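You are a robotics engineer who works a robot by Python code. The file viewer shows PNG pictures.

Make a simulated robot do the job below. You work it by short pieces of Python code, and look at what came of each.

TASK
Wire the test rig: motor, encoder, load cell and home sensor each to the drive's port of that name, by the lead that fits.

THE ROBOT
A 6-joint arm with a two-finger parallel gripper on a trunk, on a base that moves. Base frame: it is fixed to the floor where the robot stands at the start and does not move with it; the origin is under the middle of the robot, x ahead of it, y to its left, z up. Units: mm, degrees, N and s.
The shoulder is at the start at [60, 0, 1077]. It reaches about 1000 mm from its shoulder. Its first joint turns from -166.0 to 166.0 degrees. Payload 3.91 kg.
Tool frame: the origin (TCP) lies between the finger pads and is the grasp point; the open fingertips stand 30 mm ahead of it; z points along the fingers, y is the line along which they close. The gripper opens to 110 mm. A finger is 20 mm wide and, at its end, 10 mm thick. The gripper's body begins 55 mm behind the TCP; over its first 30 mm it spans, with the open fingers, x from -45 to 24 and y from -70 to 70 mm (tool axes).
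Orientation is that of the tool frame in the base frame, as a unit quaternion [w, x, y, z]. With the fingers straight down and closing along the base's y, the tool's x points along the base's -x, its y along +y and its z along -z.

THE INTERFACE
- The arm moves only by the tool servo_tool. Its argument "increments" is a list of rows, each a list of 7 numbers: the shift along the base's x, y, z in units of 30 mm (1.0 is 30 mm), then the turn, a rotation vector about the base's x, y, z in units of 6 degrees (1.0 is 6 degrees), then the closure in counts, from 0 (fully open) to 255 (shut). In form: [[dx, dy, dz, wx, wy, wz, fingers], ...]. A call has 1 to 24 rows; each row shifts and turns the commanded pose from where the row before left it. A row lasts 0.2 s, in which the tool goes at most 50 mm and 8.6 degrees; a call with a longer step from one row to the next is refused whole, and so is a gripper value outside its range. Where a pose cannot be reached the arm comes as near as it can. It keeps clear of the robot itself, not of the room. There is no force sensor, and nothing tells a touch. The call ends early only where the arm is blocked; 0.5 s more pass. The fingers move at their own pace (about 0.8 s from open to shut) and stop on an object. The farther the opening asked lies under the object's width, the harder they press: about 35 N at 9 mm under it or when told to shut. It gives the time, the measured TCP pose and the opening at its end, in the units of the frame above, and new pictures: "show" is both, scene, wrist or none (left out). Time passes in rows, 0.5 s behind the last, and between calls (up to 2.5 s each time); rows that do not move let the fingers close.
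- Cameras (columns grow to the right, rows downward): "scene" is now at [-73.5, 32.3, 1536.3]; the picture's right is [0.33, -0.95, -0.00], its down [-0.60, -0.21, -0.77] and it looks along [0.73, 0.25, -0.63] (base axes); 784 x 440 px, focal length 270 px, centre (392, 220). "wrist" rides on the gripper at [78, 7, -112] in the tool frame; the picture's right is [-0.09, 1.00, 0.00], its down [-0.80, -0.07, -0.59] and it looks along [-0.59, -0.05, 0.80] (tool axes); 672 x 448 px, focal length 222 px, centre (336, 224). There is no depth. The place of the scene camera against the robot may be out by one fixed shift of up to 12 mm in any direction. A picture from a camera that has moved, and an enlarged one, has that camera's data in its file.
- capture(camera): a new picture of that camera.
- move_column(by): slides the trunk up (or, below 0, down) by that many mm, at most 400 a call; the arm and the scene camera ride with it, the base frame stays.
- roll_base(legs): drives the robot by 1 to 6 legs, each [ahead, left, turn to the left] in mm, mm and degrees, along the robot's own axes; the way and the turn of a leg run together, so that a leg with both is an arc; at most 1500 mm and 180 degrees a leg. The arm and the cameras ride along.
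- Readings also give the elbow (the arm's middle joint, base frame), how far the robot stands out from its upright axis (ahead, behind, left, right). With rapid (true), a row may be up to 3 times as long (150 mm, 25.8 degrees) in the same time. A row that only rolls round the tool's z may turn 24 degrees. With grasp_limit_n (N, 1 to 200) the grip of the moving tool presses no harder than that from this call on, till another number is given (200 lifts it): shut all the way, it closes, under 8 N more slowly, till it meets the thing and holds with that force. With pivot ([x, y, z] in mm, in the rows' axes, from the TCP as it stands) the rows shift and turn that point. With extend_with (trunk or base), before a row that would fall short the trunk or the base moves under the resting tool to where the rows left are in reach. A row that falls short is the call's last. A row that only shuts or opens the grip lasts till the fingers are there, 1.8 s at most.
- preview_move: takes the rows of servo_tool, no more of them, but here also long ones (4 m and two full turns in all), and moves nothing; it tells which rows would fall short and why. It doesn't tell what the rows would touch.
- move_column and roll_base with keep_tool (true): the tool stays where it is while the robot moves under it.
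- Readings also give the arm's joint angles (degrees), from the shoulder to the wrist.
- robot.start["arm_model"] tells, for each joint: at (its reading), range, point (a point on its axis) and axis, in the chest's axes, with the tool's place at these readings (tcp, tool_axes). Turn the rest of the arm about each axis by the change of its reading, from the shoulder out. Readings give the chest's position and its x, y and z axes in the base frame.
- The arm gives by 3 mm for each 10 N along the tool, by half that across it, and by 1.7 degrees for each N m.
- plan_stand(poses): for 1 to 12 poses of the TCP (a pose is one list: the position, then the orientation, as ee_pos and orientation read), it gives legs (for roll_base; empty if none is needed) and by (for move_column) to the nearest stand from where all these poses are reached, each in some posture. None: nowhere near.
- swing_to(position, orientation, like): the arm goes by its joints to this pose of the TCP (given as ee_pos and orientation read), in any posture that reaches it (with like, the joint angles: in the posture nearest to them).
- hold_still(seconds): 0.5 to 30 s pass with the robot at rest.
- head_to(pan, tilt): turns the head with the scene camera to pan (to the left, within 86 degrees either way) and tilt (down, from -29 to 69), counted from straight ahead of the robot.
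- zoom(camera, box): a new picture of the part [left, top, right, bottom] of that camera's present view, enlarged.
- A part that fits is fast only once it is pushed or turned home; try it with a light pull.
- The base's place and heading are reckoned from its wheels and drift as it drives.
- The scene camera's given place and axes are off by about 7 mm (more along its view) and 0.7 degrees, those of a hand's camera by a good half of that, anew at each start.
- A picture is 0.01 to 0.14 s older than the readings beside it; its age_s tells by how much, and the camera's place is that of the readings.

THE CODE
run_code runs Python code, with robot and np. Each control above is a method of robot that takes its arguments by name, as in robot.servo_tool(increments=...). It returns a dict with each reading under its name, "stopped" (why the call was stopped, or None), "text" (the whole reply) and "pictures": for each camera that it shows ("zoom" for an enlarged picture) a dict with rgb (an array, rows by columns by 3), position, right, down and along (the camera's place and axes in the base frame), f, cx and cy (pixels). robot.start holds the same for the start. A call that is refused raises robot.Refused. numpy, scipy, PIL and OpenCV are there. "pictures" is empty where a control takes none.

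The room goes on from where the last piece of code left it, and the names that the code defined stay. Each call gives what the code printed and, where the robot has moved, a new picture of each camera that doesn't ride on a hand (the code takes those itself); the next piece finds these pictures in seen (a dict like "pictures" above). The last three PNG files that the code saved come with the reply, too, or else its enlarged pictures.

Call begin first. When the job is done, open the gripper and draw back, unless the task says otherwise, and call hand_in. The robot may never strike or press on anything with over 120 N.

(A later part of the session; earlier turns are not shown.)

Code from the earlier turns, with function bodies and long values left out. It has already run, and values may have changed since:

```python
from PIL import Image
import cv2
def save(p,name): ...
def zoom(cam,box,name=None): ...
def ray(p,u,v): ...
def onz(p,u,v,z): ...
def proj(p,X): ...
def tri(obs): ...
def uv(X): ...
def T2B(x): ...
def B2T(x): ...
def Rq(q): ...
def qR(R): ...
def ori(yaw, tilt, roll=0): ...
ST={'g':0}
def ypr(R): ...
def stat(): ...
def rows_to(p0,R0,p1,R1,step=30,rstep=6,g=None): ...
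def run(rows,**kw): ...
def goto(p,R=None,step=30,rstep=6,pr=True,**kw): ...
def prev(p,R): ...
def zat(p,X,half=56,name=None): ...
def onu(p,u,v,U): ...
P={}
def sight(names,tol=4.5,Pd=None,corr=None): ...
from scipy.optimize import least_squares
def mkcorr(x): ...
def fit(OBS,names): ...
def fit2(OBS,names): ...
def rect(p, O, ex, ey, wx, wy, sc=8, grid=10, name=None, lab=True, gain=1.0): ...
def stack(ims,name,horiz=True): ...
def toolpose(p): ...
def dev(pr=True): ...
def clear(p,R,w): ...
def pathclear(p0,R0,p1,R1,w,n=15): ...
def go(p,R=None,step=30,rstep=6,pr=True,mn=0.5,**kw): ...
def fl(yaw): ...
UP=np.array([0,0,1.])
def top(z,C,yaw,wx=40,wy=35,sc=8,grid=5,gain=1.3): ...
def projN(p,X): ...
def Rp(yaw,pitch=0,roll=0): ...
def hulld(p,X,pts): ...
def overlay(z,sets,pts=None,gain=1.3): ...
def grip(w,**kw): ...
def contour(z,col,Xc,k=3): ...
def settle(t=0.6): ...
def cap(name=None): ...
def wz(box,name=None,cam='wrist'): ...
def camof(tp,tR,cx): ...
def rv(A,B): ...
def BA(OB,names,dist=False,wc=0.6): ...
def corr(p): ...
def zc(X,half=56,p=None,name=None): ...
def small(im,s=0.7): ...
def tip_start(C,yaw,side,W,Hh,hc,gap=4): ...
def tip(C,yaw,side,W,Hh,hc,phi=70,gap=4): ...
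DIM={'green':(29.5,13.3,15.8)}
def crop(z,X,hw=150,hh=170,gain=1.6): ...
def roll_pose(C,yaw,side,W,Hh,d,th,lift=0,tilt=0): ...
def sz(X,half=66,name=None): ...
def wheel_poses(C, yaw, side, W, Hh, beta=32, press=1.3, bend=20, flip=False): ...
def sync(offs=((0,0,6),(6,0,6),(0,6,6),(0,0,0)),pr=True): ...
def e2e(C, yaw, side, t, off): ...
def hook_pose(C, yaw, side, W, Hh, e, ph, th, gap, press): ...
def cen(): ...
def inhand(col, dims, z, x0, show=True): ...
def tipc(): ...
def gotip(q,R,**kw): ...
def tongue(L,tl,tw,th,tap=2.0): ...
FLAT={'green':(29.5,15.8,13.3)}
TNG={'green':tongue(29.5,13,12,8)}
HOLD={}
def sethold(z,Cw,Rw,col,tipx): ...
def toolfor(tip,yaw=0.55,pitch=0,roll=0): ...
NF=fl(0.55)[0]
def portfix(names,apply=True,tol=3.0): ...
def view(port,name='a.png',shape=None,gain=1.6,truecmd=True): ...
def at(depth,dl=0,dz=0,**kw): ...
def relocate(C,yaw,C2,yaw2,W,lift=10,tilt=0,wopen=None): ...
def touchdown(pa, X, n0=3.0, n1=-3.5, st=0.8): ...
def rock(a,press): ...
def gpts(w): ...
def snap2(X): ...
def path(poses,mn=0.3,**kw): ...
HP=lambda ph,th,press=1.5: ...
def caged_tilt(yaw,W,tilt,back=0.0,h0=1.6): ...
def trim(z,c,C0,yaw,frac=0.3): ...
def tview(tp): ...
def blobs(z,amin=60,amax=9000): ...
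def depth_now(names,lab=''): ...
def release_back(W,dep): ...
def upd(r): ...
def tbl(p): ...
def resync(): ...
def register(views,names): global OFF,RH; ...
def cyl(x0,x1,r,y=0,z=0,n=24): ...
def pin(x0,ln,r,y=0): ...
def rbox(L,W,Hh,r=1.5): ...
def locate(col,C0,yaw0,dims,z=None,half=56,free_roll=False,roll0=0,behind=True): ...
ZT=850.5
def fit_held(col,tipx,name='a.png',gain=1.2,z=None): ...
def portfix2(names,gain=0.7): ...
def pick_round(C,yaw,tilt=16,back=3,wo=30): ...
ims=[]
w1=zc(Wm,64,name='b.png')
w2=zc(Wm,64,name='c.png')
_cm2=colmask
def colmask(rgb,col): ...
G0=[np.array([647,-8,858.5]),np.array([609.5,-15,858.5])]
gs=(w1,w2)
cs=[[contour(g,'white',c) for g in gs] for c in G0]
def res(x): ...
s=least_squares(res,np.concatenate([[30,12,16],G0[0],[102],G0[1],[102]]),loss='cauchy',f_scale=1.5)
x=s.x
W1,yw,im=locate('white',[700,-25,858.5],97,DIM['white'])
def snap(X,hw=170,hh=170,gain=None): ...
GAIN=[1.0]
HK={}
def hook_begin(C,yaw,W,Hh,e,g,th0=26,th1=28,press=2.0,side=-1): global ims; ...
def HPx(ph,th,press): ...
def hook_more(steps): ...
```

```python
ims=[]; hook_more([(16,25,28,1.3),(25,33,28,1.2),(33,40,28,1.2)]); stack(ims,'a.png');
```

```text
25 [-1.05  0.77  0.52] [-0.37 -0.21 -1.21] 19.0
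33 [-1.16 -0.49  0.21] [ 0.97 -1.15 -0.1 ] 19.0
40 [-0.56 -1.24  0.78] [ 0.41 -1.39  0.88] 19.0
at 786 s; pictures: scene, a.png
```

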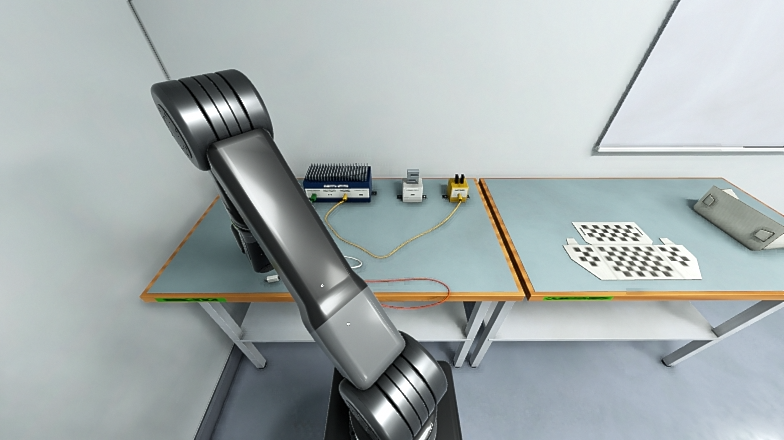

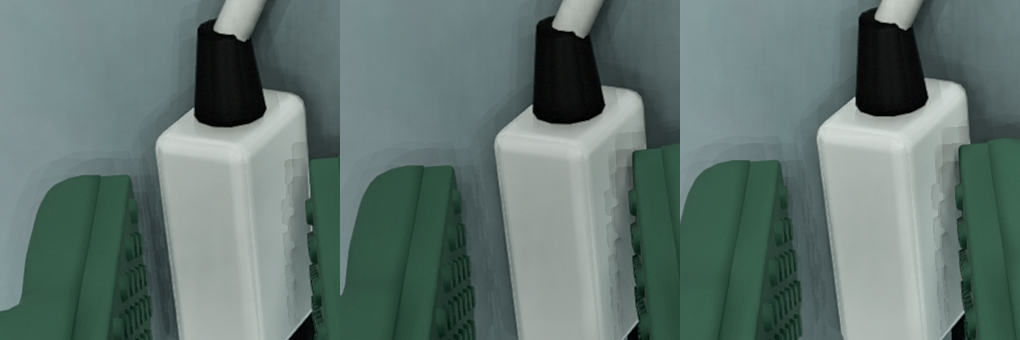

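```python
def relook(col,C,yaw,shift=0):
    f,l=fl(yaw); go(ST['cp']+UP*22+l*1.5,step=4,pr=False,mn=-2); grip(44)
    gotip([C[0],C[1],ZT+30],ori(yaw,0),pr=False); sync(); settle()
    return locate(col,C+l*shift,yaw,DIM[col])
W1,yw,im=relook('white',W1,yw,-4)
hook_begin(W1,yw,12,15.8,4.8,19,th0=6,th1=2,press=2.0)
hook_more([(16,26,0,2.0),(26,34,0,1.8)]); stack(ims,'a.png');
```

```text
sync [-0.22 -0.02  0.55] [0.41 0.49 0.23] [ 0.12 -0.12  0.09]
white at [701.23 -23.84] 858.4 yaw 95.7 roll 0.0 med 0.93
gap 19.2
[-0.42  0.31  2.67] [ 0.95 -1.62  2.79]
[-1.38  0.01  2.34] [-0.22 -1.04  1.52] 19.2
26 [-0.57 -0.36  1.69] [ 0.38 -0.01  0.76] 19.3
34 [1.44 0.81 2.32] [0.82 0.37 1.45] 19.4
at 801 s; pictures: scene, a.png
```

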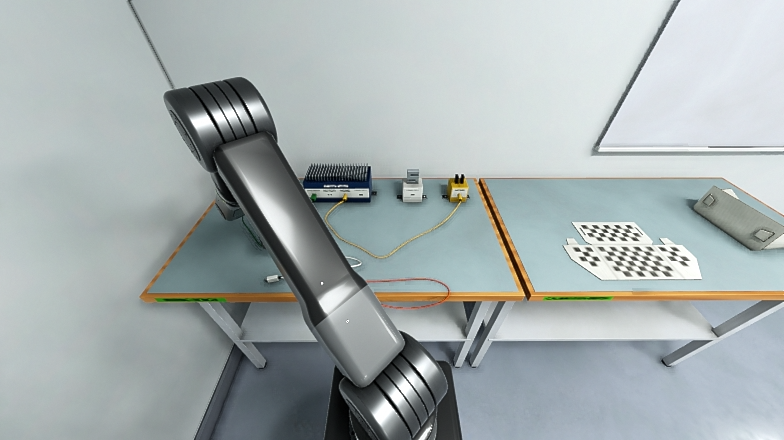

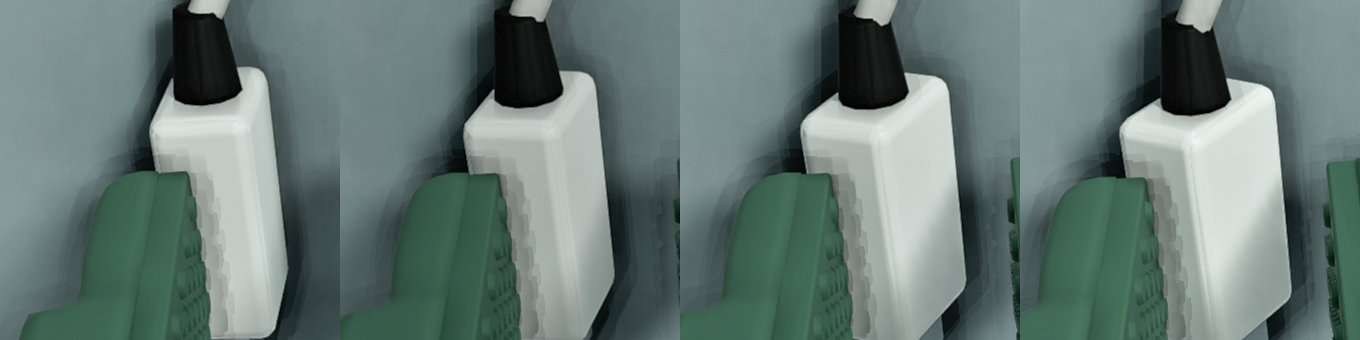

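```python
ims=[]
def hook_seq(seq):
    X=HK['C']+HK['l']*HK['side']*8-HK['f']*6
    for a,b in zip(seq[:-1],seq[1:]):
        a,b=np.array(a,float),np.array(b,float); n=int(max(3,abs(b[0]-a[0])/3,abs(b[1]-a[1])/3))
        path([HPx(*(a+(b-a)*k)) for k in np.linspace(0,1,n+1)[1:]],mn=-1.5); snap(X); print(b,ST['p']-ST['cp'],dev(False)[0],ST['w'])
hook_seq([(34,0,1.8),(40,-4,1.6),(45,-8,1.4),(49,-12,1.3)]); stack(ims,'a.png');
```

```text
[40.  -4.   1.6] [-0.22  0.48  1.71] [ 1.15 -0.47  2.27] 19.4
[45.  -8.   1.4] [-1.28  2.22 -0.31] [-0.44 -1.21 -0.4 ] 18.7
[ 49.  -12.    1.3] [-0.21 -1.12 -0.53] [-0.17 -1.69 -1.15] 18.7
at 804 s; pictures: scene, a.png
```

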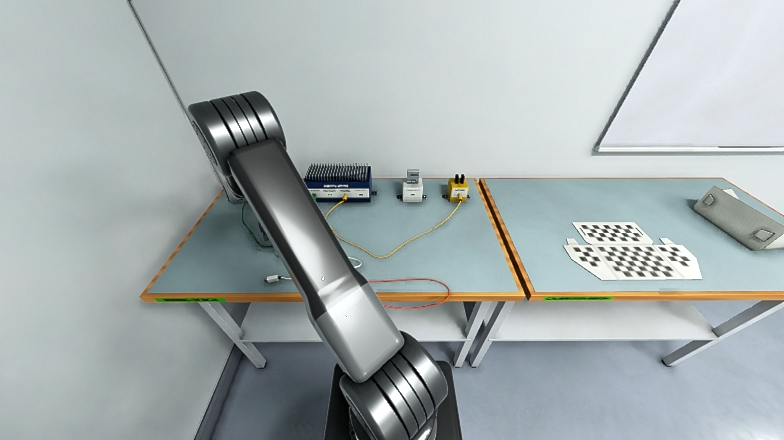

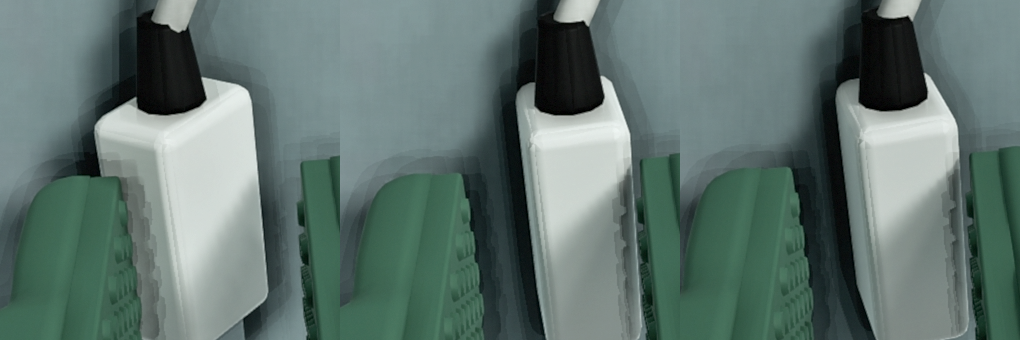

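```python
W1,yw,im=relook('white',W1,yw,-6)
hook_begin(W1,yw,12,15.8,4.8,16.3,th0=27,th1=29,press=1.6)
hook_seq([(16,29,1.6),(22,29,1.6),(28,29,1.6)]); stack(ims,'a.png');
```

```text
sync [-0.71 -0.59 -0.15] [0.28 0.34 0.47] [ 0.19 -0.14  0.08]
white at [701.51 -22.35] 858.4 yaw 95.3 roll 0.0 med 0.83
gap 16.1
[-0.11  0.09  1.82] [-0.95 -0.71  2.34]
[-1.9   1.27  1.85] [0.95 0.22 2.65] 16.3
[22.  29.   1.6] [-1.52  2.02  2.42] [-0.22 -0.18  0.95] 16.2
[28.  29.   1.6] [-1.44  0.73  1.86] [-0.57  0.46  1.46] 16.4
at 819 s; pictures: scene, a.png
```

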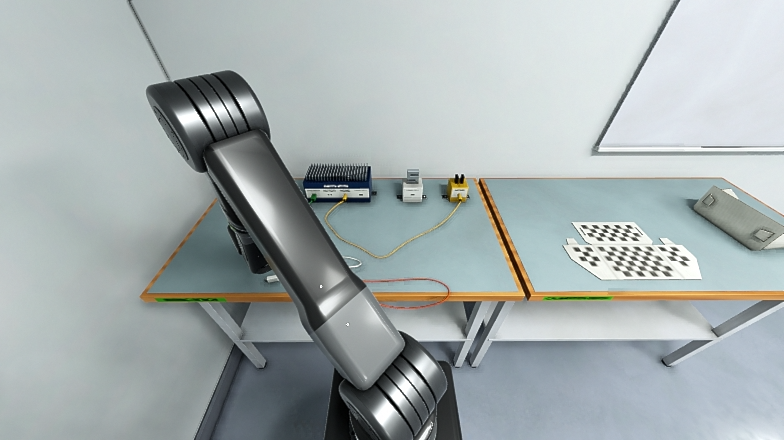

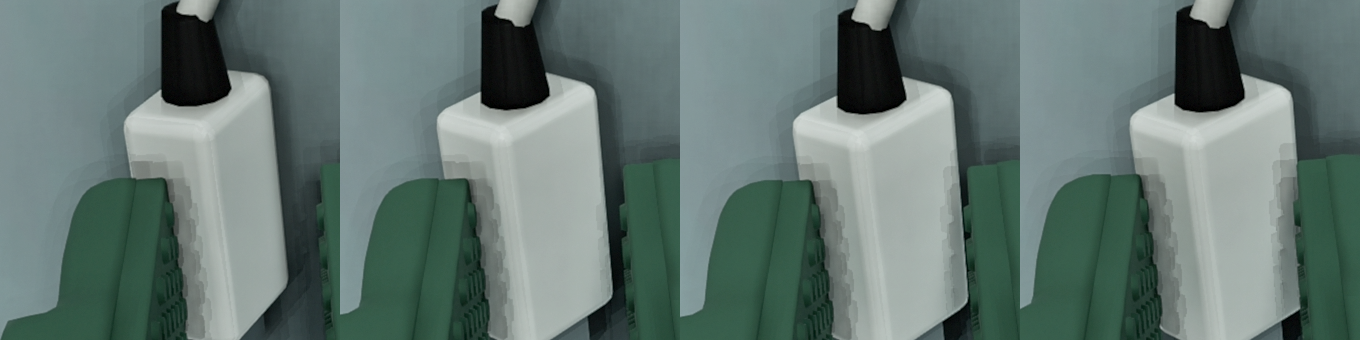

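```python
ims=[]; X=W1-HK['l']*8-HK['f']*6
HK['gap']=19.4
go(*HPx(28,28,1.6),step=1,pr=False,mn=-1.5); snap(X)
grip(19.4); settle(0.5); print(ST['w'],ST['p']-ST['cp']); snap(X)
hook_seq([(28,28,1.6),(33,28,1.6)]); stack(ims,'a.png');
```

```text
19.7 [-0.92  1.12  2.16]
[33.  28.   1.6] [-0.63  1.21  1.4 ] [ 0.4  -1.14  1.07] 19.7
at 822 s; pictures: scene, a.png
```

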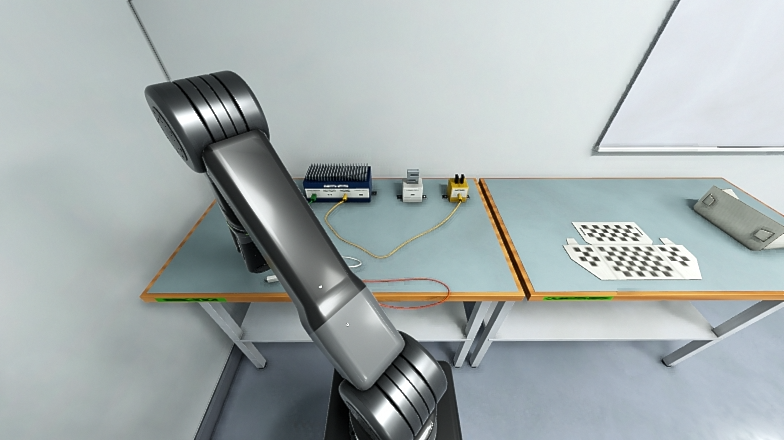

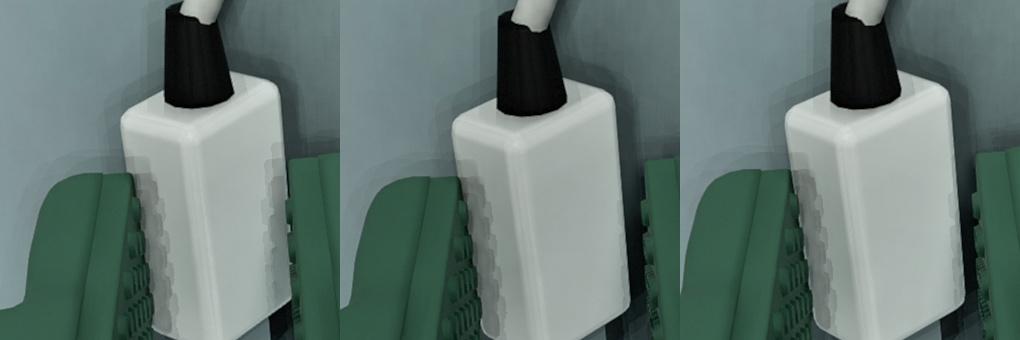

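```python
ims=[]; hook_seq([(33,28,1.6),(38,28,1.6),(43,27,1.6)]); stack(ims,'a.png');
```

```text
[38.  28.   1.6] [-1.36  0.59  1.76] [-0.05 -0.14  1.5 ] 19.7
[43.  27.   1.6] [0.82 0.21 1.14] [ 1.   -1.04  0.19] 19.7
at 824 s; pictures: scene, a.png
```

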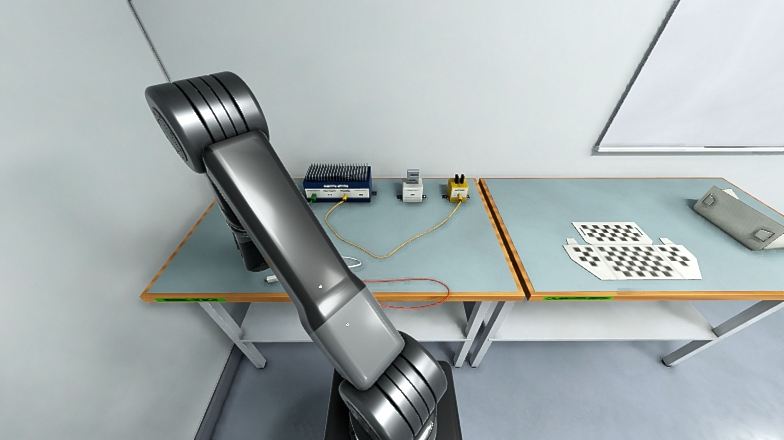

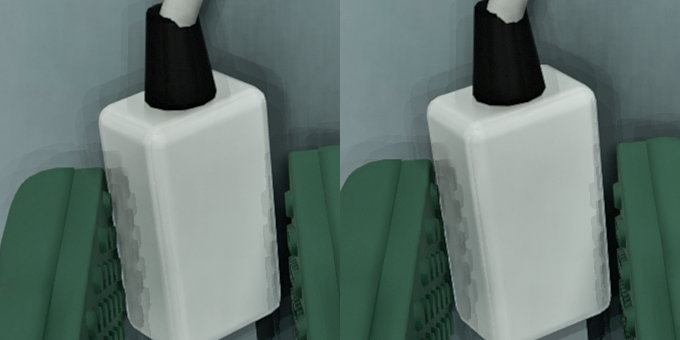

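```python
def seat_flat(h1=10.0):
    global ims
    f,l=HK['f'],HK['l']; yaw=HK['yaw']; sd=HK['side']; X=HK['C']+l*sd*8-f*6
    grip(0,grasp_limit_n=4); settle(0.8); print('closed',ST['w']); snap(X)
    q=tipc()+l*sd*5; X=X+l*sd*5
    gotip([q[0],q[1],ZT+h1],ori(yaw,0),rstep=3,step=1,mn=-2,pr=False); print('upright',ST['w'],ST['p']-ST['cp']); snap(X)
    gotip([q[0],q[1],ZT+5],ori(yaw,0),step=1,pr=False); print(ST['w'],ST['p']-ST['cp']); snap(X)
    gotip([q[0],q[1],ZT+2.2],ori(yaw,0),step=1,pr=False); print(ST['w'],ST['p']-ST['cp']); snap(X)
ims=[]; seat_flat(); stack(ims,'a.png');
```

```text
closed 15.3
upright 14.6 [-0.53  0.11  2.6 ]
14.5 [-0.28 -0.21  7.4 ]
14.1 [-0.3  -0.07 10.  ]
at 833 s; pictures: scene, a.png
```

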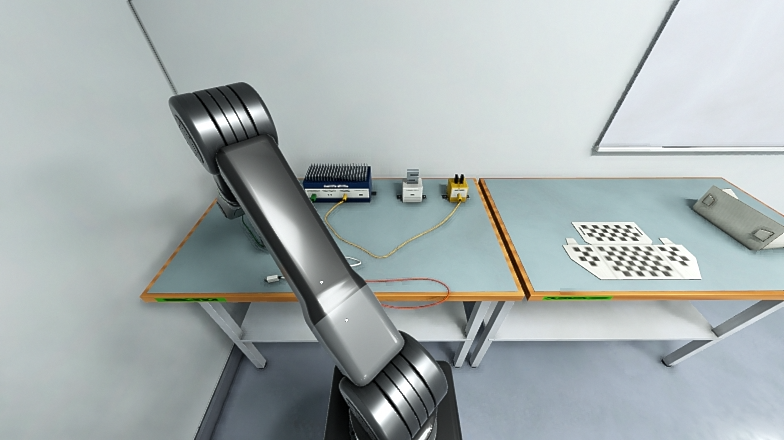

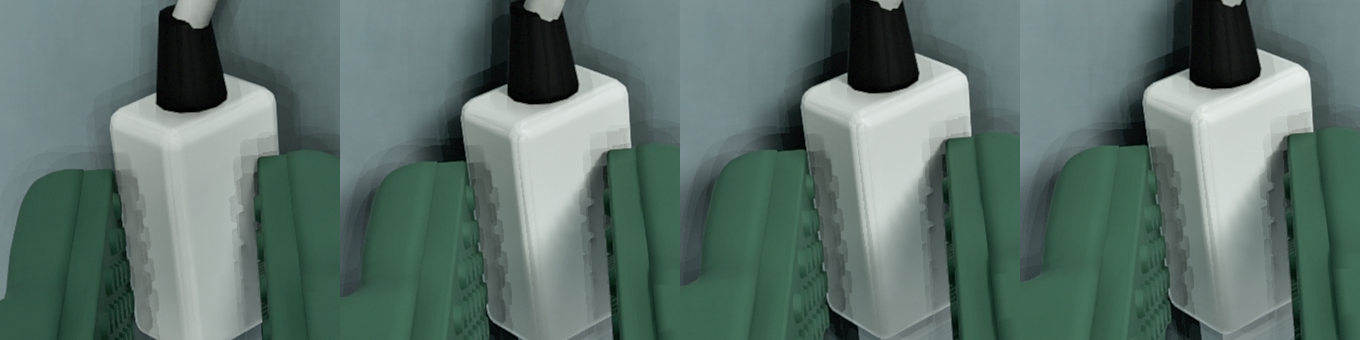

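```python
go(ST['cp']+UP*10,step=2,pr=False,mn=-2); grip(26)
W1,yw,im=relook('white',W1,yw,-8)
def hook_all(C,yaw,W,Hh,e,g1,g2,press,th=29):
    hook_begin(C,yaw,W,Hh,e,g1,th0=th-2,th1=th,press=press)
    hook_seq([(16,th,press),(27,th,press)])
    HK['gap']=g2; go(*HPx(27,th-1,press),step=1,pr=False,mn=-1.5); grip(g2); settle(0.5)
hook_all(W1,yw,12,15.8,4.8,16.0,19.1,1.7)
hook_seq([(27,28,1.7),(38,28,1.7),(44,28,1.6),(49,27,1.5)])
stack([stack(ims[:3],'a.png'),stack(ims[3:],'a.png')],'a.png',False);
```

```text
sync [-1.34 -0.9  -0.45] [0.19 0.15 0.85] [-0.15  0.   -0.05]
white at [702.98 -21.71] 858.4 yaw 92.3 roll 0.0 med 0.95
gap 15.3
[-0.06 -0.07  1.04] [0.66 0.35 2.5 ]
[-0.91  0.08  2.06] [ 0.87 -0.7   2.15] 15.6
[27.  29.   1.7] [-0.24  1.29  0.41] [ 0.78 -0.65  2.22] 15.6
[38.  28.   1.7] [-0.43  1.13  1.99] [ 0.66 -0.97  0.83] 19.2
[44.  28.   1.6] [-0.86 -0.07  2.5 ] [ 1.45 -0.39  1.29] 19.1
[49.  27.   1.5] [ 0.23 -0.86  1.82] [ 0.17 -0.69  1.61] 19.1
at 855 s; pictures: scene, a.png
```

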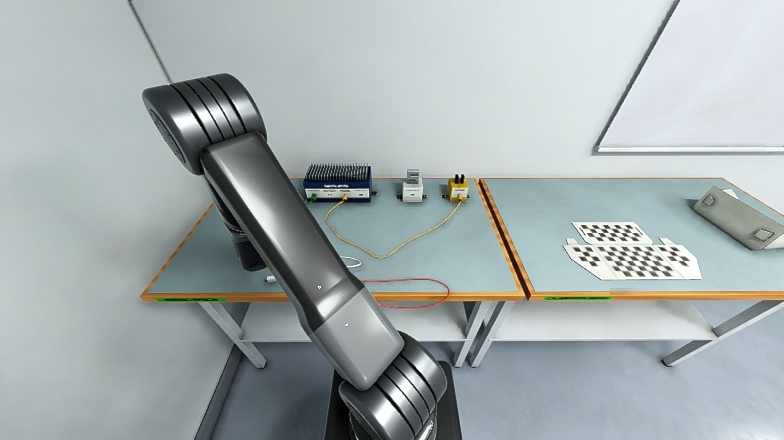

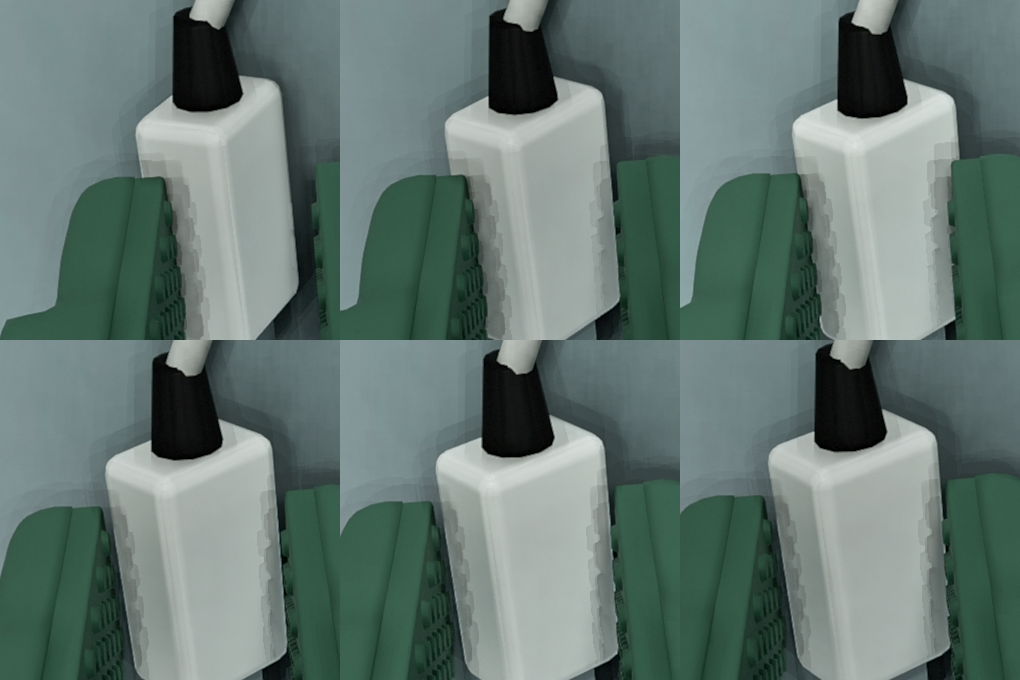

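```python
ims=[]; X=W1-HK['l']*10-HK['f']*6
grip(22.3); settle(0.5); print(ST['w'],ST['p']-ST['cp'],dev(False)[0]); snap(X)
stack(ims,'a.png');
```

```text
22.4 [-0.52 -0.03  0.72] [-1.02 -0.5   0.06]
at 856 s; pictures: scene, a.png
```

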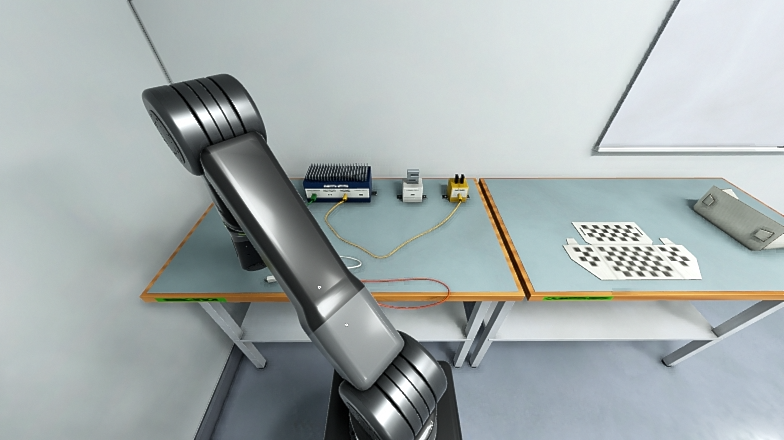

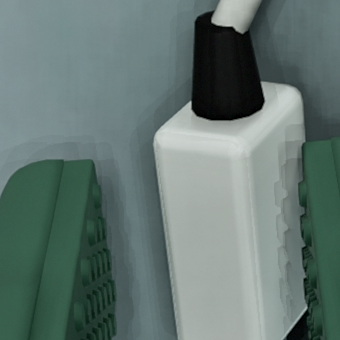

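```python
W1,yw,im=relook('white',W1,yw,-6)
hook_all(W1,yw,12,15.8,5.3,16.6,19.7,1.7)
hook_seq([(27,28,1.7),(33,28,1.7),(38,28,1.7),(43,28,1.6)])
stack([stack(ims[:3],'a.png'),stack(ims[3:],'a.png')],'a.png',False);
```

```text
sync [ 0.07 -0.42 -0.36] [0.4  0.3  0.46] [ 0.   -0.02 -0.14]
white at [705.49 -21.3 ] 858.4 yaw 91.8 roll 0.0 med 0.97
gap 17.7
[0.18 0.78 2.99] [ 0.44 -0.67  1.94]
[0.9  0.59 2.5 ] [-0.2   0.    1.62] 17.1
[27.  29.   1.7] [-0.51  0.5   2.47] [0.33 0.17 1.  ] 17.1
[33.  28.   1.7] [0.93 0.94 1.2 ] [-0.38  0.37  0.59] 18.3
[38.  28.   1.7] [-0.27  0.49 -0.38] [0.23 0.   0.25] 24.2
[43.  28.   1.6] [-2.07 -0.46  0.27] [-0.83  0.22  0.19] 20.0
at 878 s; pictures: scene, a.png
```

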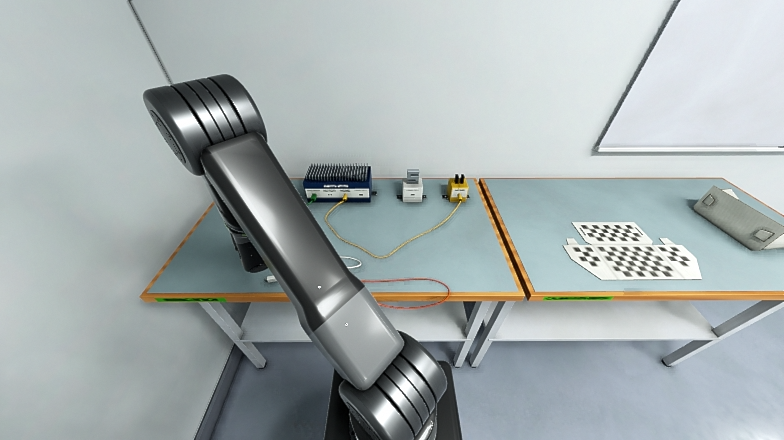

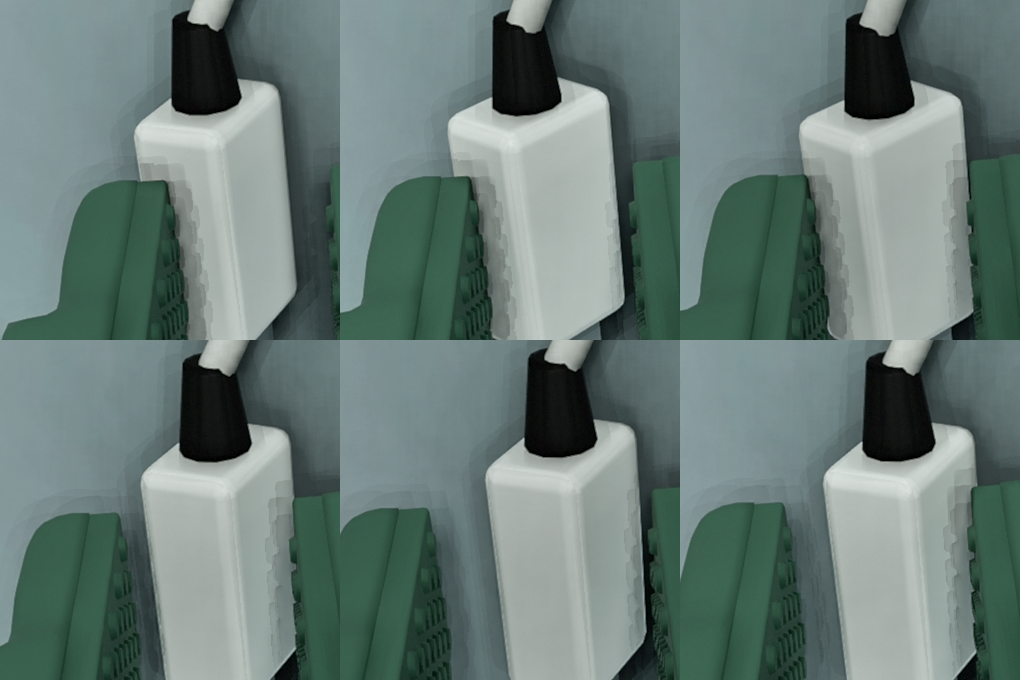

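```python
def setgap(g,tol=0.35):
    for i in range(8):
        grip(g); settle(0.5)
        if abs(ST['w']-g)<=tol: break
        grip(g+8)
    return ST['w']
def hook_begin(C,yaw,W,Hh,e,g,th0=26,th1=28,press=2.0,side=-1):
    global ims
    gap=setgap(g); f,l=fl(yaw); print('gap',gap)
    HK.update(C=C,yaw=yaw,W=W,H=Hh,e=e,gap=gap,side=side,f=f,l=l)
    pa,Ra=HPx(0,th0,press); X=C+l*side*6-f*6
    go(pa+UP*20,Ra,pr=False); go(pa+UP*5,step=4,pr=False); go(pa,step=1,pr=False,mn=-1.5)
    ims=[]; snap(X); print(ST['p']-ST['cp'],dev(False)[0])
    path([HPx(a,t,press) for a,t in zip(np.linspace(0,16,5)[1:],np.linspace(th0,th1,5)[1:])],mn=-1.5); snap(X); print(ST['p']-ST['cp'],dev(False)[0],ST['w'])
def hook_all(C,yaw,W,Hh,e,g1,g2,press,th=29,ph1=27):
    hook_begin(C,yaw,W,Hh,e,g1,th0=th-2,th1=th,press=press)
    hook_seq([(16,th,press),(ph1,th,press)]); g2=max(g2,ST['w']+3.3)
    HK['gap']=g2; go(*HPx(ph1,th-1,press),step=1,pr=False,mn=-1.5); grip(g2); settle(0.5); print('gap2',g2,ST['w'])
W1,yw,im=relook('white',W1,yw,-6)
hook_all(W1,yw,12,15.8,5.0,16.0,19.6,1.6)
hook_seq([(27,28,1.6),(33,28,1.6),(38,28,1.6),(43,28,1.6)])
stack([stack(ims[:3],'a.png'),stack(ims[3:],'a.png')],'a.png',False);
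```

```text
sync [0.11 0.51 0.01] [0.35 0.26 0.21] [-0.07  0.08 -0.11]
white at [706.49 -20.28] 858.4 yaw 91.7 roll 0.0 med 0.67
gap 16.0
[-0.17  0.89  1.9 ] [-0.33 -0.76  1.96]
[0.08 1.22 2.57] [ 0.82 -0.07  1.78] 16.2
[27.  29.   1.6] [-0.2   0.28  0.89] [-1.26 -0.95  0.66] 16.2
gap2 19.6 19.2
[33.  28.   1.6] [-1.25 -0.45  0.04] [0.15 0.69 0.09] 19.2
[38.  28.   1.6] [-1.48  0.01  0.08] [ 0.34  0.47 -1.35] 19.2
[43.  28.   1.6] [0.58 0.26 0.85] [ 0.25 -1.65 -0.08] 19.2
at 900 s; pictures: scene, a.png
```

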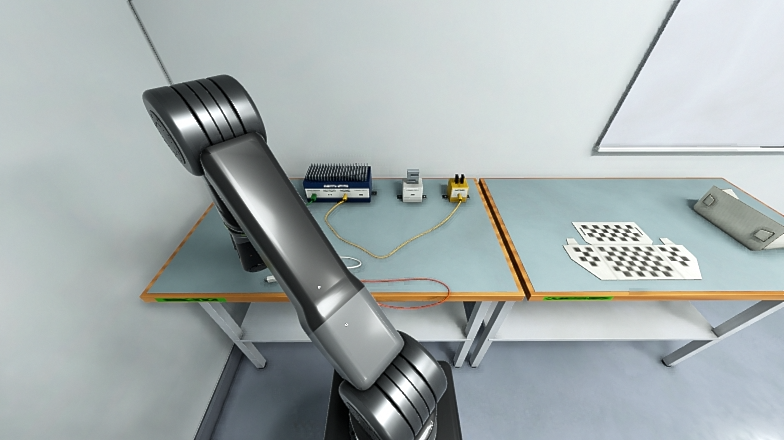

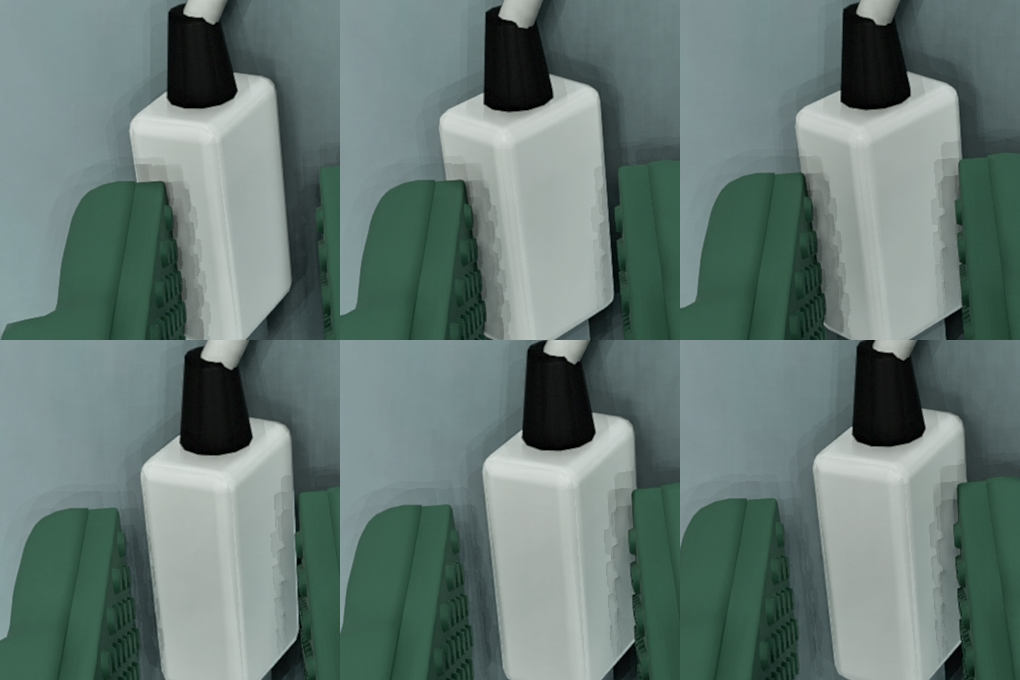

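```python
def HPe(ph,th,press,e): return hook_pose(HK['C'],HK['yaw'],HK['side'],HK['W'],HK['H'],e,ph,th,HK['gap'],press)
def hook_seq(seq):
    X=HK['C']+HK['l']*HK['side']*8-HK['f']*6
    for a,b in zip(seq[:-1],seq[1:]):
        a,b=np.array(a,float),np.array(b,float); n=int(max(3,abs(b[0]-a[0])/3,abs(b[1]-a[1])/3,abs(b[3]-a[3])/0.6))
        path([HPe(*(a+(b-a)*k)) for k in np.linspace(0,1,n+1)[1:]],mn=-2); snap(X); print(b,(ST['p']-ST['cp'])[2].round(1),dev(False)[0][2].round(1),ST['w'])
def show(n=4): 
    rows=[stack(ims[i:i+n],'a.png') for i in range(0,len(ims),n)]; stack(rows,'a.png',False)
W1,yw,im=relook('white',W1,yw,-6)
hook_begin(W1,yw,12,15.8,4.5,19.7,th0=27,th1=29,press=1.5)
hook_seq([(16,29,1.5,4.5),(19,29,1.7,2.0),(25,29,1.6,1.8),(31,29,1.3,1.8),(37,29,1.0,1.8)]); show(3)
```

```text
sync [-0.5  -0.53  0.47] [0.32 0.32 0.26] [ 0.2  -0.01 -0.06]
white at [708.53 -20.68] 858.4 yaw 91.2 roll 0.0 med 0.58
gap 20.0
[0.01 1.05 1.41] [0.75 0.24 1.11]
[-0.24  1.92  1.08] [ 0.33 -0.49  2.15] 20.3
[19.  29.   1.7  2. ] 2.0 2.1 20.8
[25.  29.   1.6  1.8] 1.9 1.0 20.8
[31.  29.   1.3  1.8] 0.5 2.0 20.7
[37.  29.   1.   1.8] 2.7 2.1 20.3
at 937 s; pictures: scene, a.png
```

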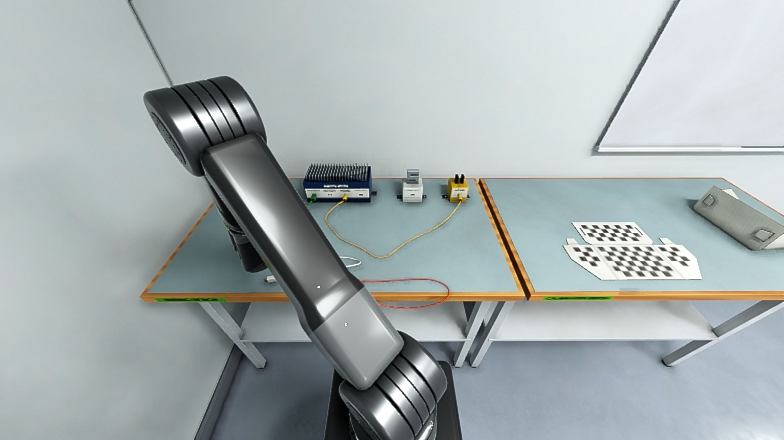

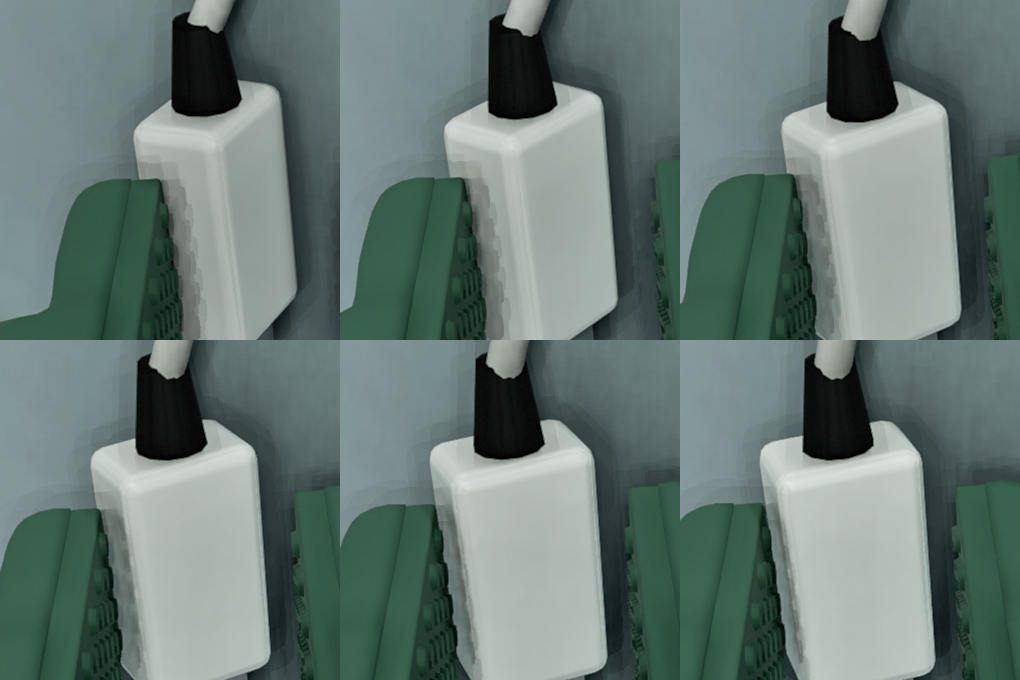

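```python
def seat1():
    f,l=HK['f'],HK['l']; X=HK['C']+l*HK['side']*9-f*6
    grip(0,grasp_limit_n=4); settle(0.8); print('closed',ST['w'],ST['p']-ST['cp']); snap(X)
def seat2(h1=11.0):
    f,l=HK['f'],HK['l']; yaw=HK['yaw']; sd=HK['side']; X=HK['C']+l*sd*13-f*6
    q=tipc()+l*sd*5
    gotip([q[0],q[1],ZT+h1],ori(yaw,0),rstep=3,step=1,mn=-2,pr=False); print('upright',ST['w'],ST['p']-ST['cp']); snap(X)
    for h in np.arange(h1-3,2,-3).tolist()+[2.2]:
        gotip([q[0],q[1],ZT+h],ori(yaw,0),step=1,pr=False); lag=(ST['p']-ST['cp'])[2]; print(h,ST['w'],lag)
        if lag>4.5: gotip([q[0],q[1],ZT+h+3],ori(yaw,0),step=1,pr=False); print('stop'); break
    snap(X)
ims=[]; seat1(); 
if 15.5<ST['w']<19.3: seat2()
show()
```

```text
closed 17.9 [0.22 1.62 0.81]
upright 17.7 [ 0.38  0.99 -2.  ]
8.0 17.7 -0.6000000000000227
5.0 17.3 -1.7000000000000455
2.2 16.5 -1.1000000000000227
at 947 s; pictures: scene, a.png
```

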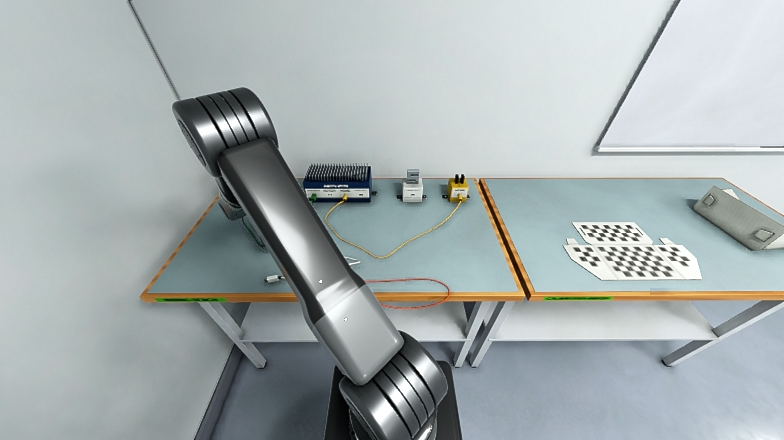

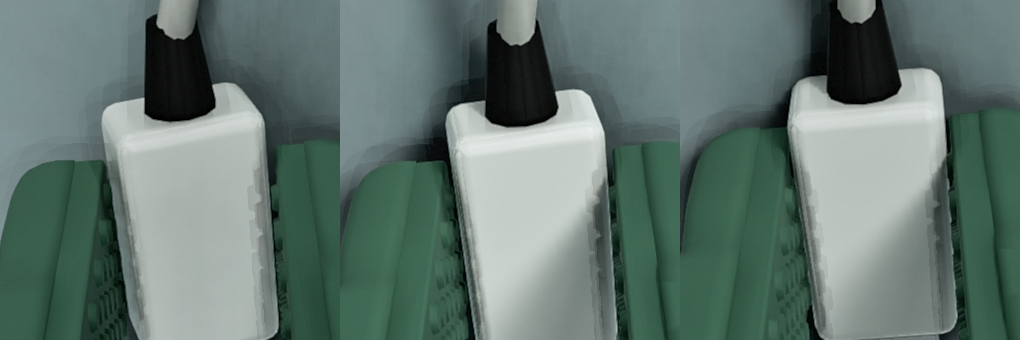

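```python
ST['cp']=ST['cp']+[0,0,-1.2]
def caged_tilt(yaw,tilt,back=0.0,h0=1.4):
    f,l=fl(yaw); q=tipc(); X=np.array([q[0],q[1],ZT+7])-f*4
    grip(0,grasp_limit_n=35); settle(0.6); w=ST['w']; print('squeezed',w); snap(X,170,220)
    grip(w+3.5); settle(0.5); print('caged',ST['w']); snap(X,170,220)
    path([(np.array([q[0],q[1],ZT+h0+10*np.sin(np.radians(t))])-f*t/tilt*back-ori(yaw,t)[:,2]*30,ori(yaw,t)) for t in np.linspace(3,tilt,7)]); snap(X,170,220)
    grip(0,grasp_limit_n=4); settle(0.6); print('light',ST['w']); grip(0,grasp_limit_n=35); settle(0.5); print('firm',ST['w']); snap(X,170,220)
ims=[]; caged_tilt(yw,18,back=2.5); show()
```

```text
squeezed 15.7
caged 18.9
light 16.9
firm 15.7
at 955 s; pictures: scene, a.png
```

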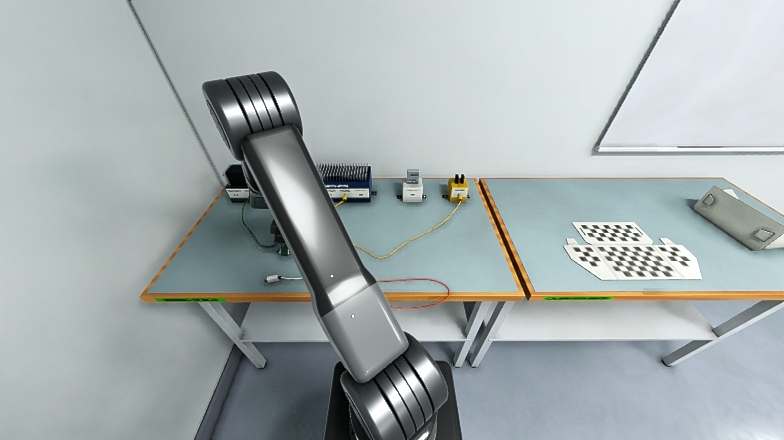

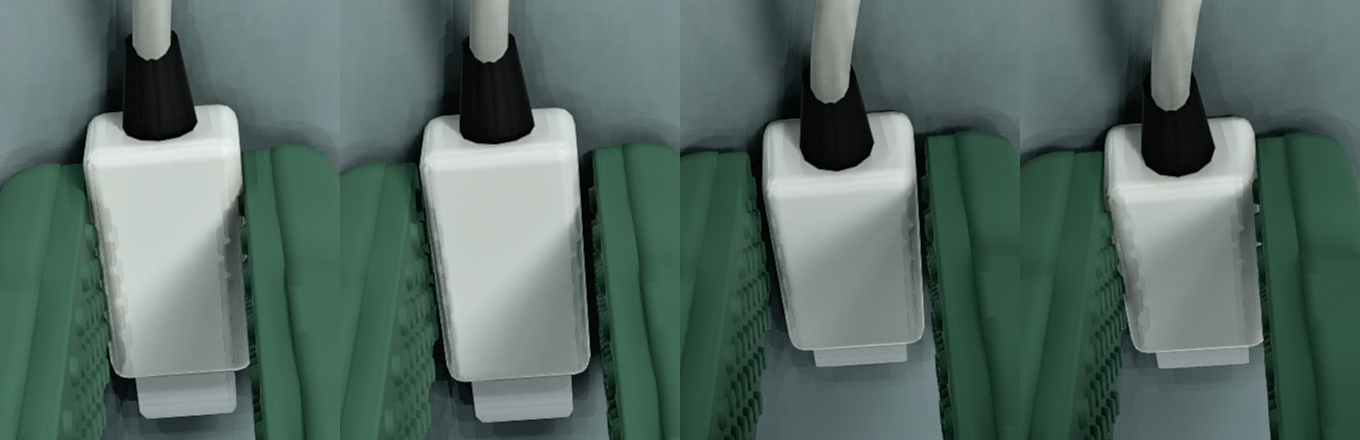

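```python
FLAT['white']=(29.6,16.3,12); TNG['white']=tongue(29.6,9,12,4.5,1.7)
im=fit_held('white',29.6/2+9,None,1.0); im.crop((220,40,460,400)).resize((600,900),Image.LANCZOS).save('a.png')
```

```text
held [13.25  0.84 24.03] med 1.308027005840529 [91.51 17.74 -0.07] tipz 4.350897624366667
at 955 s; pictures: a.png
```

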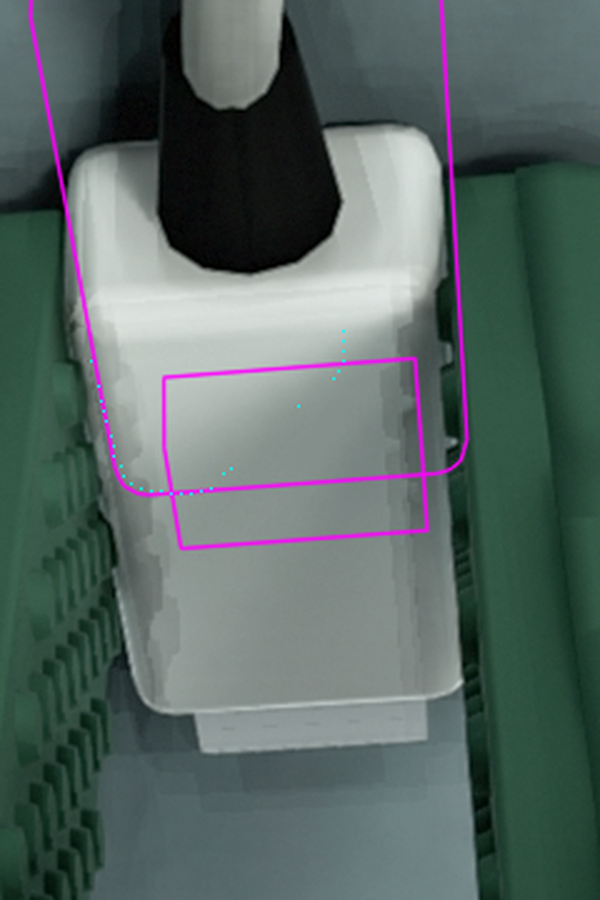

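```python
def heldpic(col):
    L,W,Hh=FLAT[col]; q=tipc(); C0=np.array([q[0],q[1],ZT+Hh/2]); return zc(C0+fl(ypr(ST['cR'])[0])[0]*5,56)
def big(im): return im.crop((220,40,460,400)).resize((600,900),Image.LANCZOS)
def fit_pts(z,col,tipx,body,tng,rear=()):
    cv=lambda a: np.array(a,float).reshape(-1,2)/2.5+[220,40]
    L,W,Hh=FLAT[col]; q=z['tp']+z['tR'][:,2]*30; C0=np.array([q[0],q[1],ZT+Hh/2]); yaw=ypr(z['tR'])[0]; f,l=fl(yaw)
    T=TNG[col] if isinstance(TNG[col],list) else [TNG[col]]
    def pose(x): return C0+f*x[0]+l*x[1],Rp(yaw,x[2] if len(x)>2 else 0)
    def res(x):
        Cw,Rw=pose(x); out=list(hulld(z,rbox(L,W,Hh)@Rw.T+Cw,cv(list(body)+(list(rear) if len(x)>2 else []))))
        if len(tng): out+=list(np.min([hulld(z,t@Rw.T+Cw,cv(tng)) for t in T],0))
        return np.array(out)
    s=least_squares(res,[4,0]); s2=least_squares(res,[4,0,0]); print('level',s.x,s.fun,'free pitch',s2.x,s2.fun)
    Cw,Rw=pose(s.x); sethold(z,Cw,Rw,col,tipx); HOLD['c']=z['tR'].T@(Cw-z['tp']); print('held',HOLD['c'])
    big(overlay(z,[rbox(L,W,Hh)@Rw.T+Cw]+[t@Rw.T+Cw for t in T],None,1.0)).save('a.png')
z=heldpic('white')
fit_pts(z,'white',29.6/2+9,[(170,714),(310,705),(440,696),(133,672),(115,570)],[(215,751),(415,740),(199,735),(427,720)],[(120,143),(380,125)])
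```

```text
level [ 2.13 -0.  ] [-0.34  0.01  0.41  1.17  0.49 -0.67  0.57 -1.11  0.53] free pitch [ 2.56 -0.03 -1.25] [-1.08 -0.77 -0.34  1.26  0.36  0.22 -0.85  0.06  1.3  -0.89  0.71]
held [-2.53 -0.   29.08]
at 955 s; pictures: a.png
```

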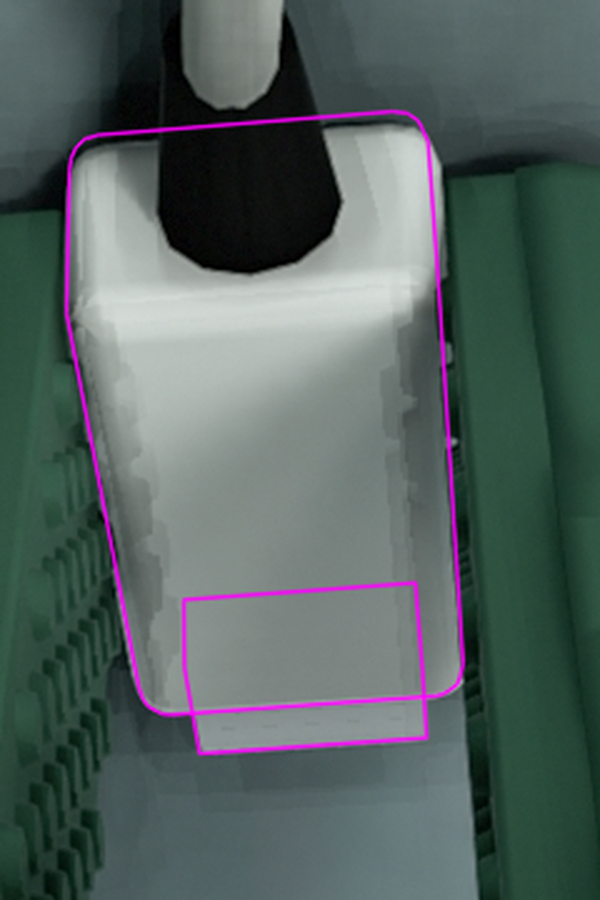

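```python
PORT=P['l_lc'].copy(); LN=['d_lc','h_home','d_mA','d_mB']
go(ST['cp']+UP*65,step=10,pr=False)
go(*toolfor([840,-70,935],60),step=14,rstep=4,pr=False)
go(*toolfor([900,-260,935],25),step=14,rstep=4,pr=False); sz([720,-200,860],130,'b.png')
go(*toolfor(PORT-NF*45+UP*15),step=14,rstep=4,pr=False); at(-16,step=8); settle()
print(pathclear(*toolfor(PORT+NF*9),*toolfor(PORT+NF*9),16,1))
portfix(['l_lc']+LN); at(-11); settle(); portfix2(['l_lc']+LN)
z,im2=view(PORT,'a.png',gain=1.0);
```

```text
{'lc:f': 6.1, 'lcS:b': 18.6, 'lcS:f': 26.1}
portfix ['l_lc'] d [-0.05  1.4  -0.12] true-cmd [-0.03  2.62 -0.43] [-0.26 -0.01  0.34] res [ 0.06 -0.01]
portfix ['l_lc', 'd_lc'] d [-0.91  0.55  0.74] true-cmd [-0.39 -0.06  0.68] [ 0.25  0.12 -0.24] res [-0.01  0.2   0.04 -0.19]
  tip err [-0.44 -0.08  0.6 ]
at 969 s; pictures: scene, b.png, a.png
```

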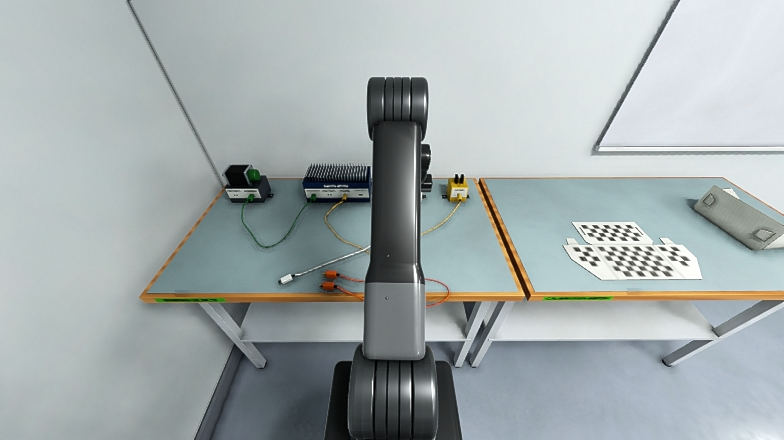

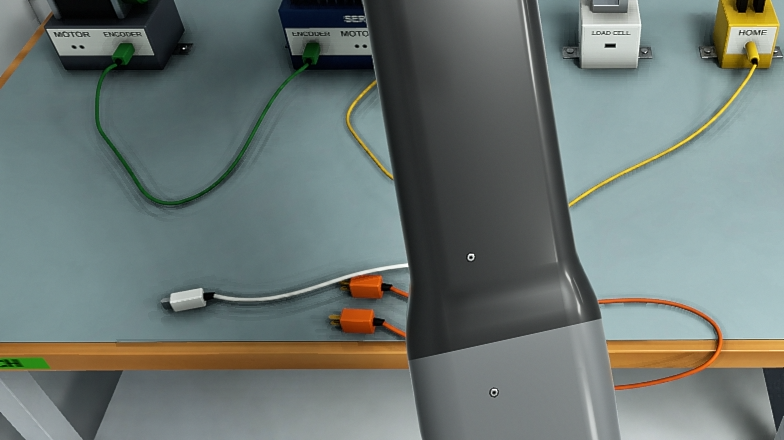

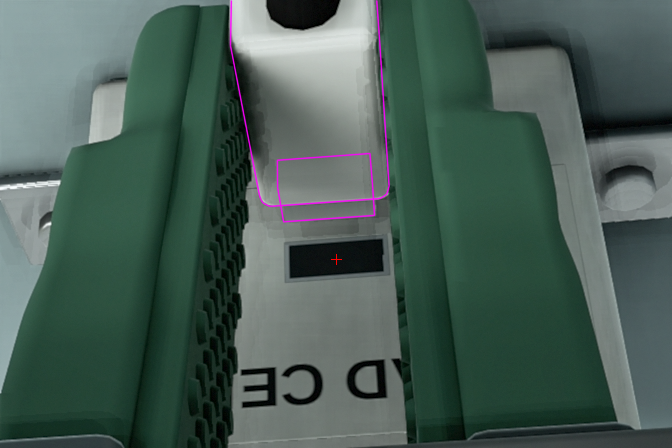

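```python
def tview(tp,gain=1.1):
    cp=ST['cp']; ST['cp']=tp; z,im=view(PORT,None,gain=gain); ST['cp']=cp; return im.crop((170,0,510,448))
at(-3); settle(); portfix2(LN); ims=[]
for dep in (-1,2,5):
    at(dep,step=1); settle(0.5); tp,d_=depth_now(LN,dep); ims.append(tview(tp))
stack(ims,'a.png');
```

```text
portfix ['d_lc'] d [-0.33  0.18 -0.08] true-cmd [-0.29 -0.06 -0.27] [ 0.24  0.11 -0.14] res [ 0.01 -0.02]
  tip err [-0.34 -0.04 -0.33]
-1 tip depth -1.45 lat -0.36 up 0.13 pitch -0.08 n 1 w 15.7
2 tip depth 1.65 lat 0.64 up 0.33 pitch -0.11 n 1 w 15.7
5 tip depth 2.79 lat 0.35 up 0.33 pitch -0.48 n 1 w 15.7
at 977 s; pictures: scene, a.png
```

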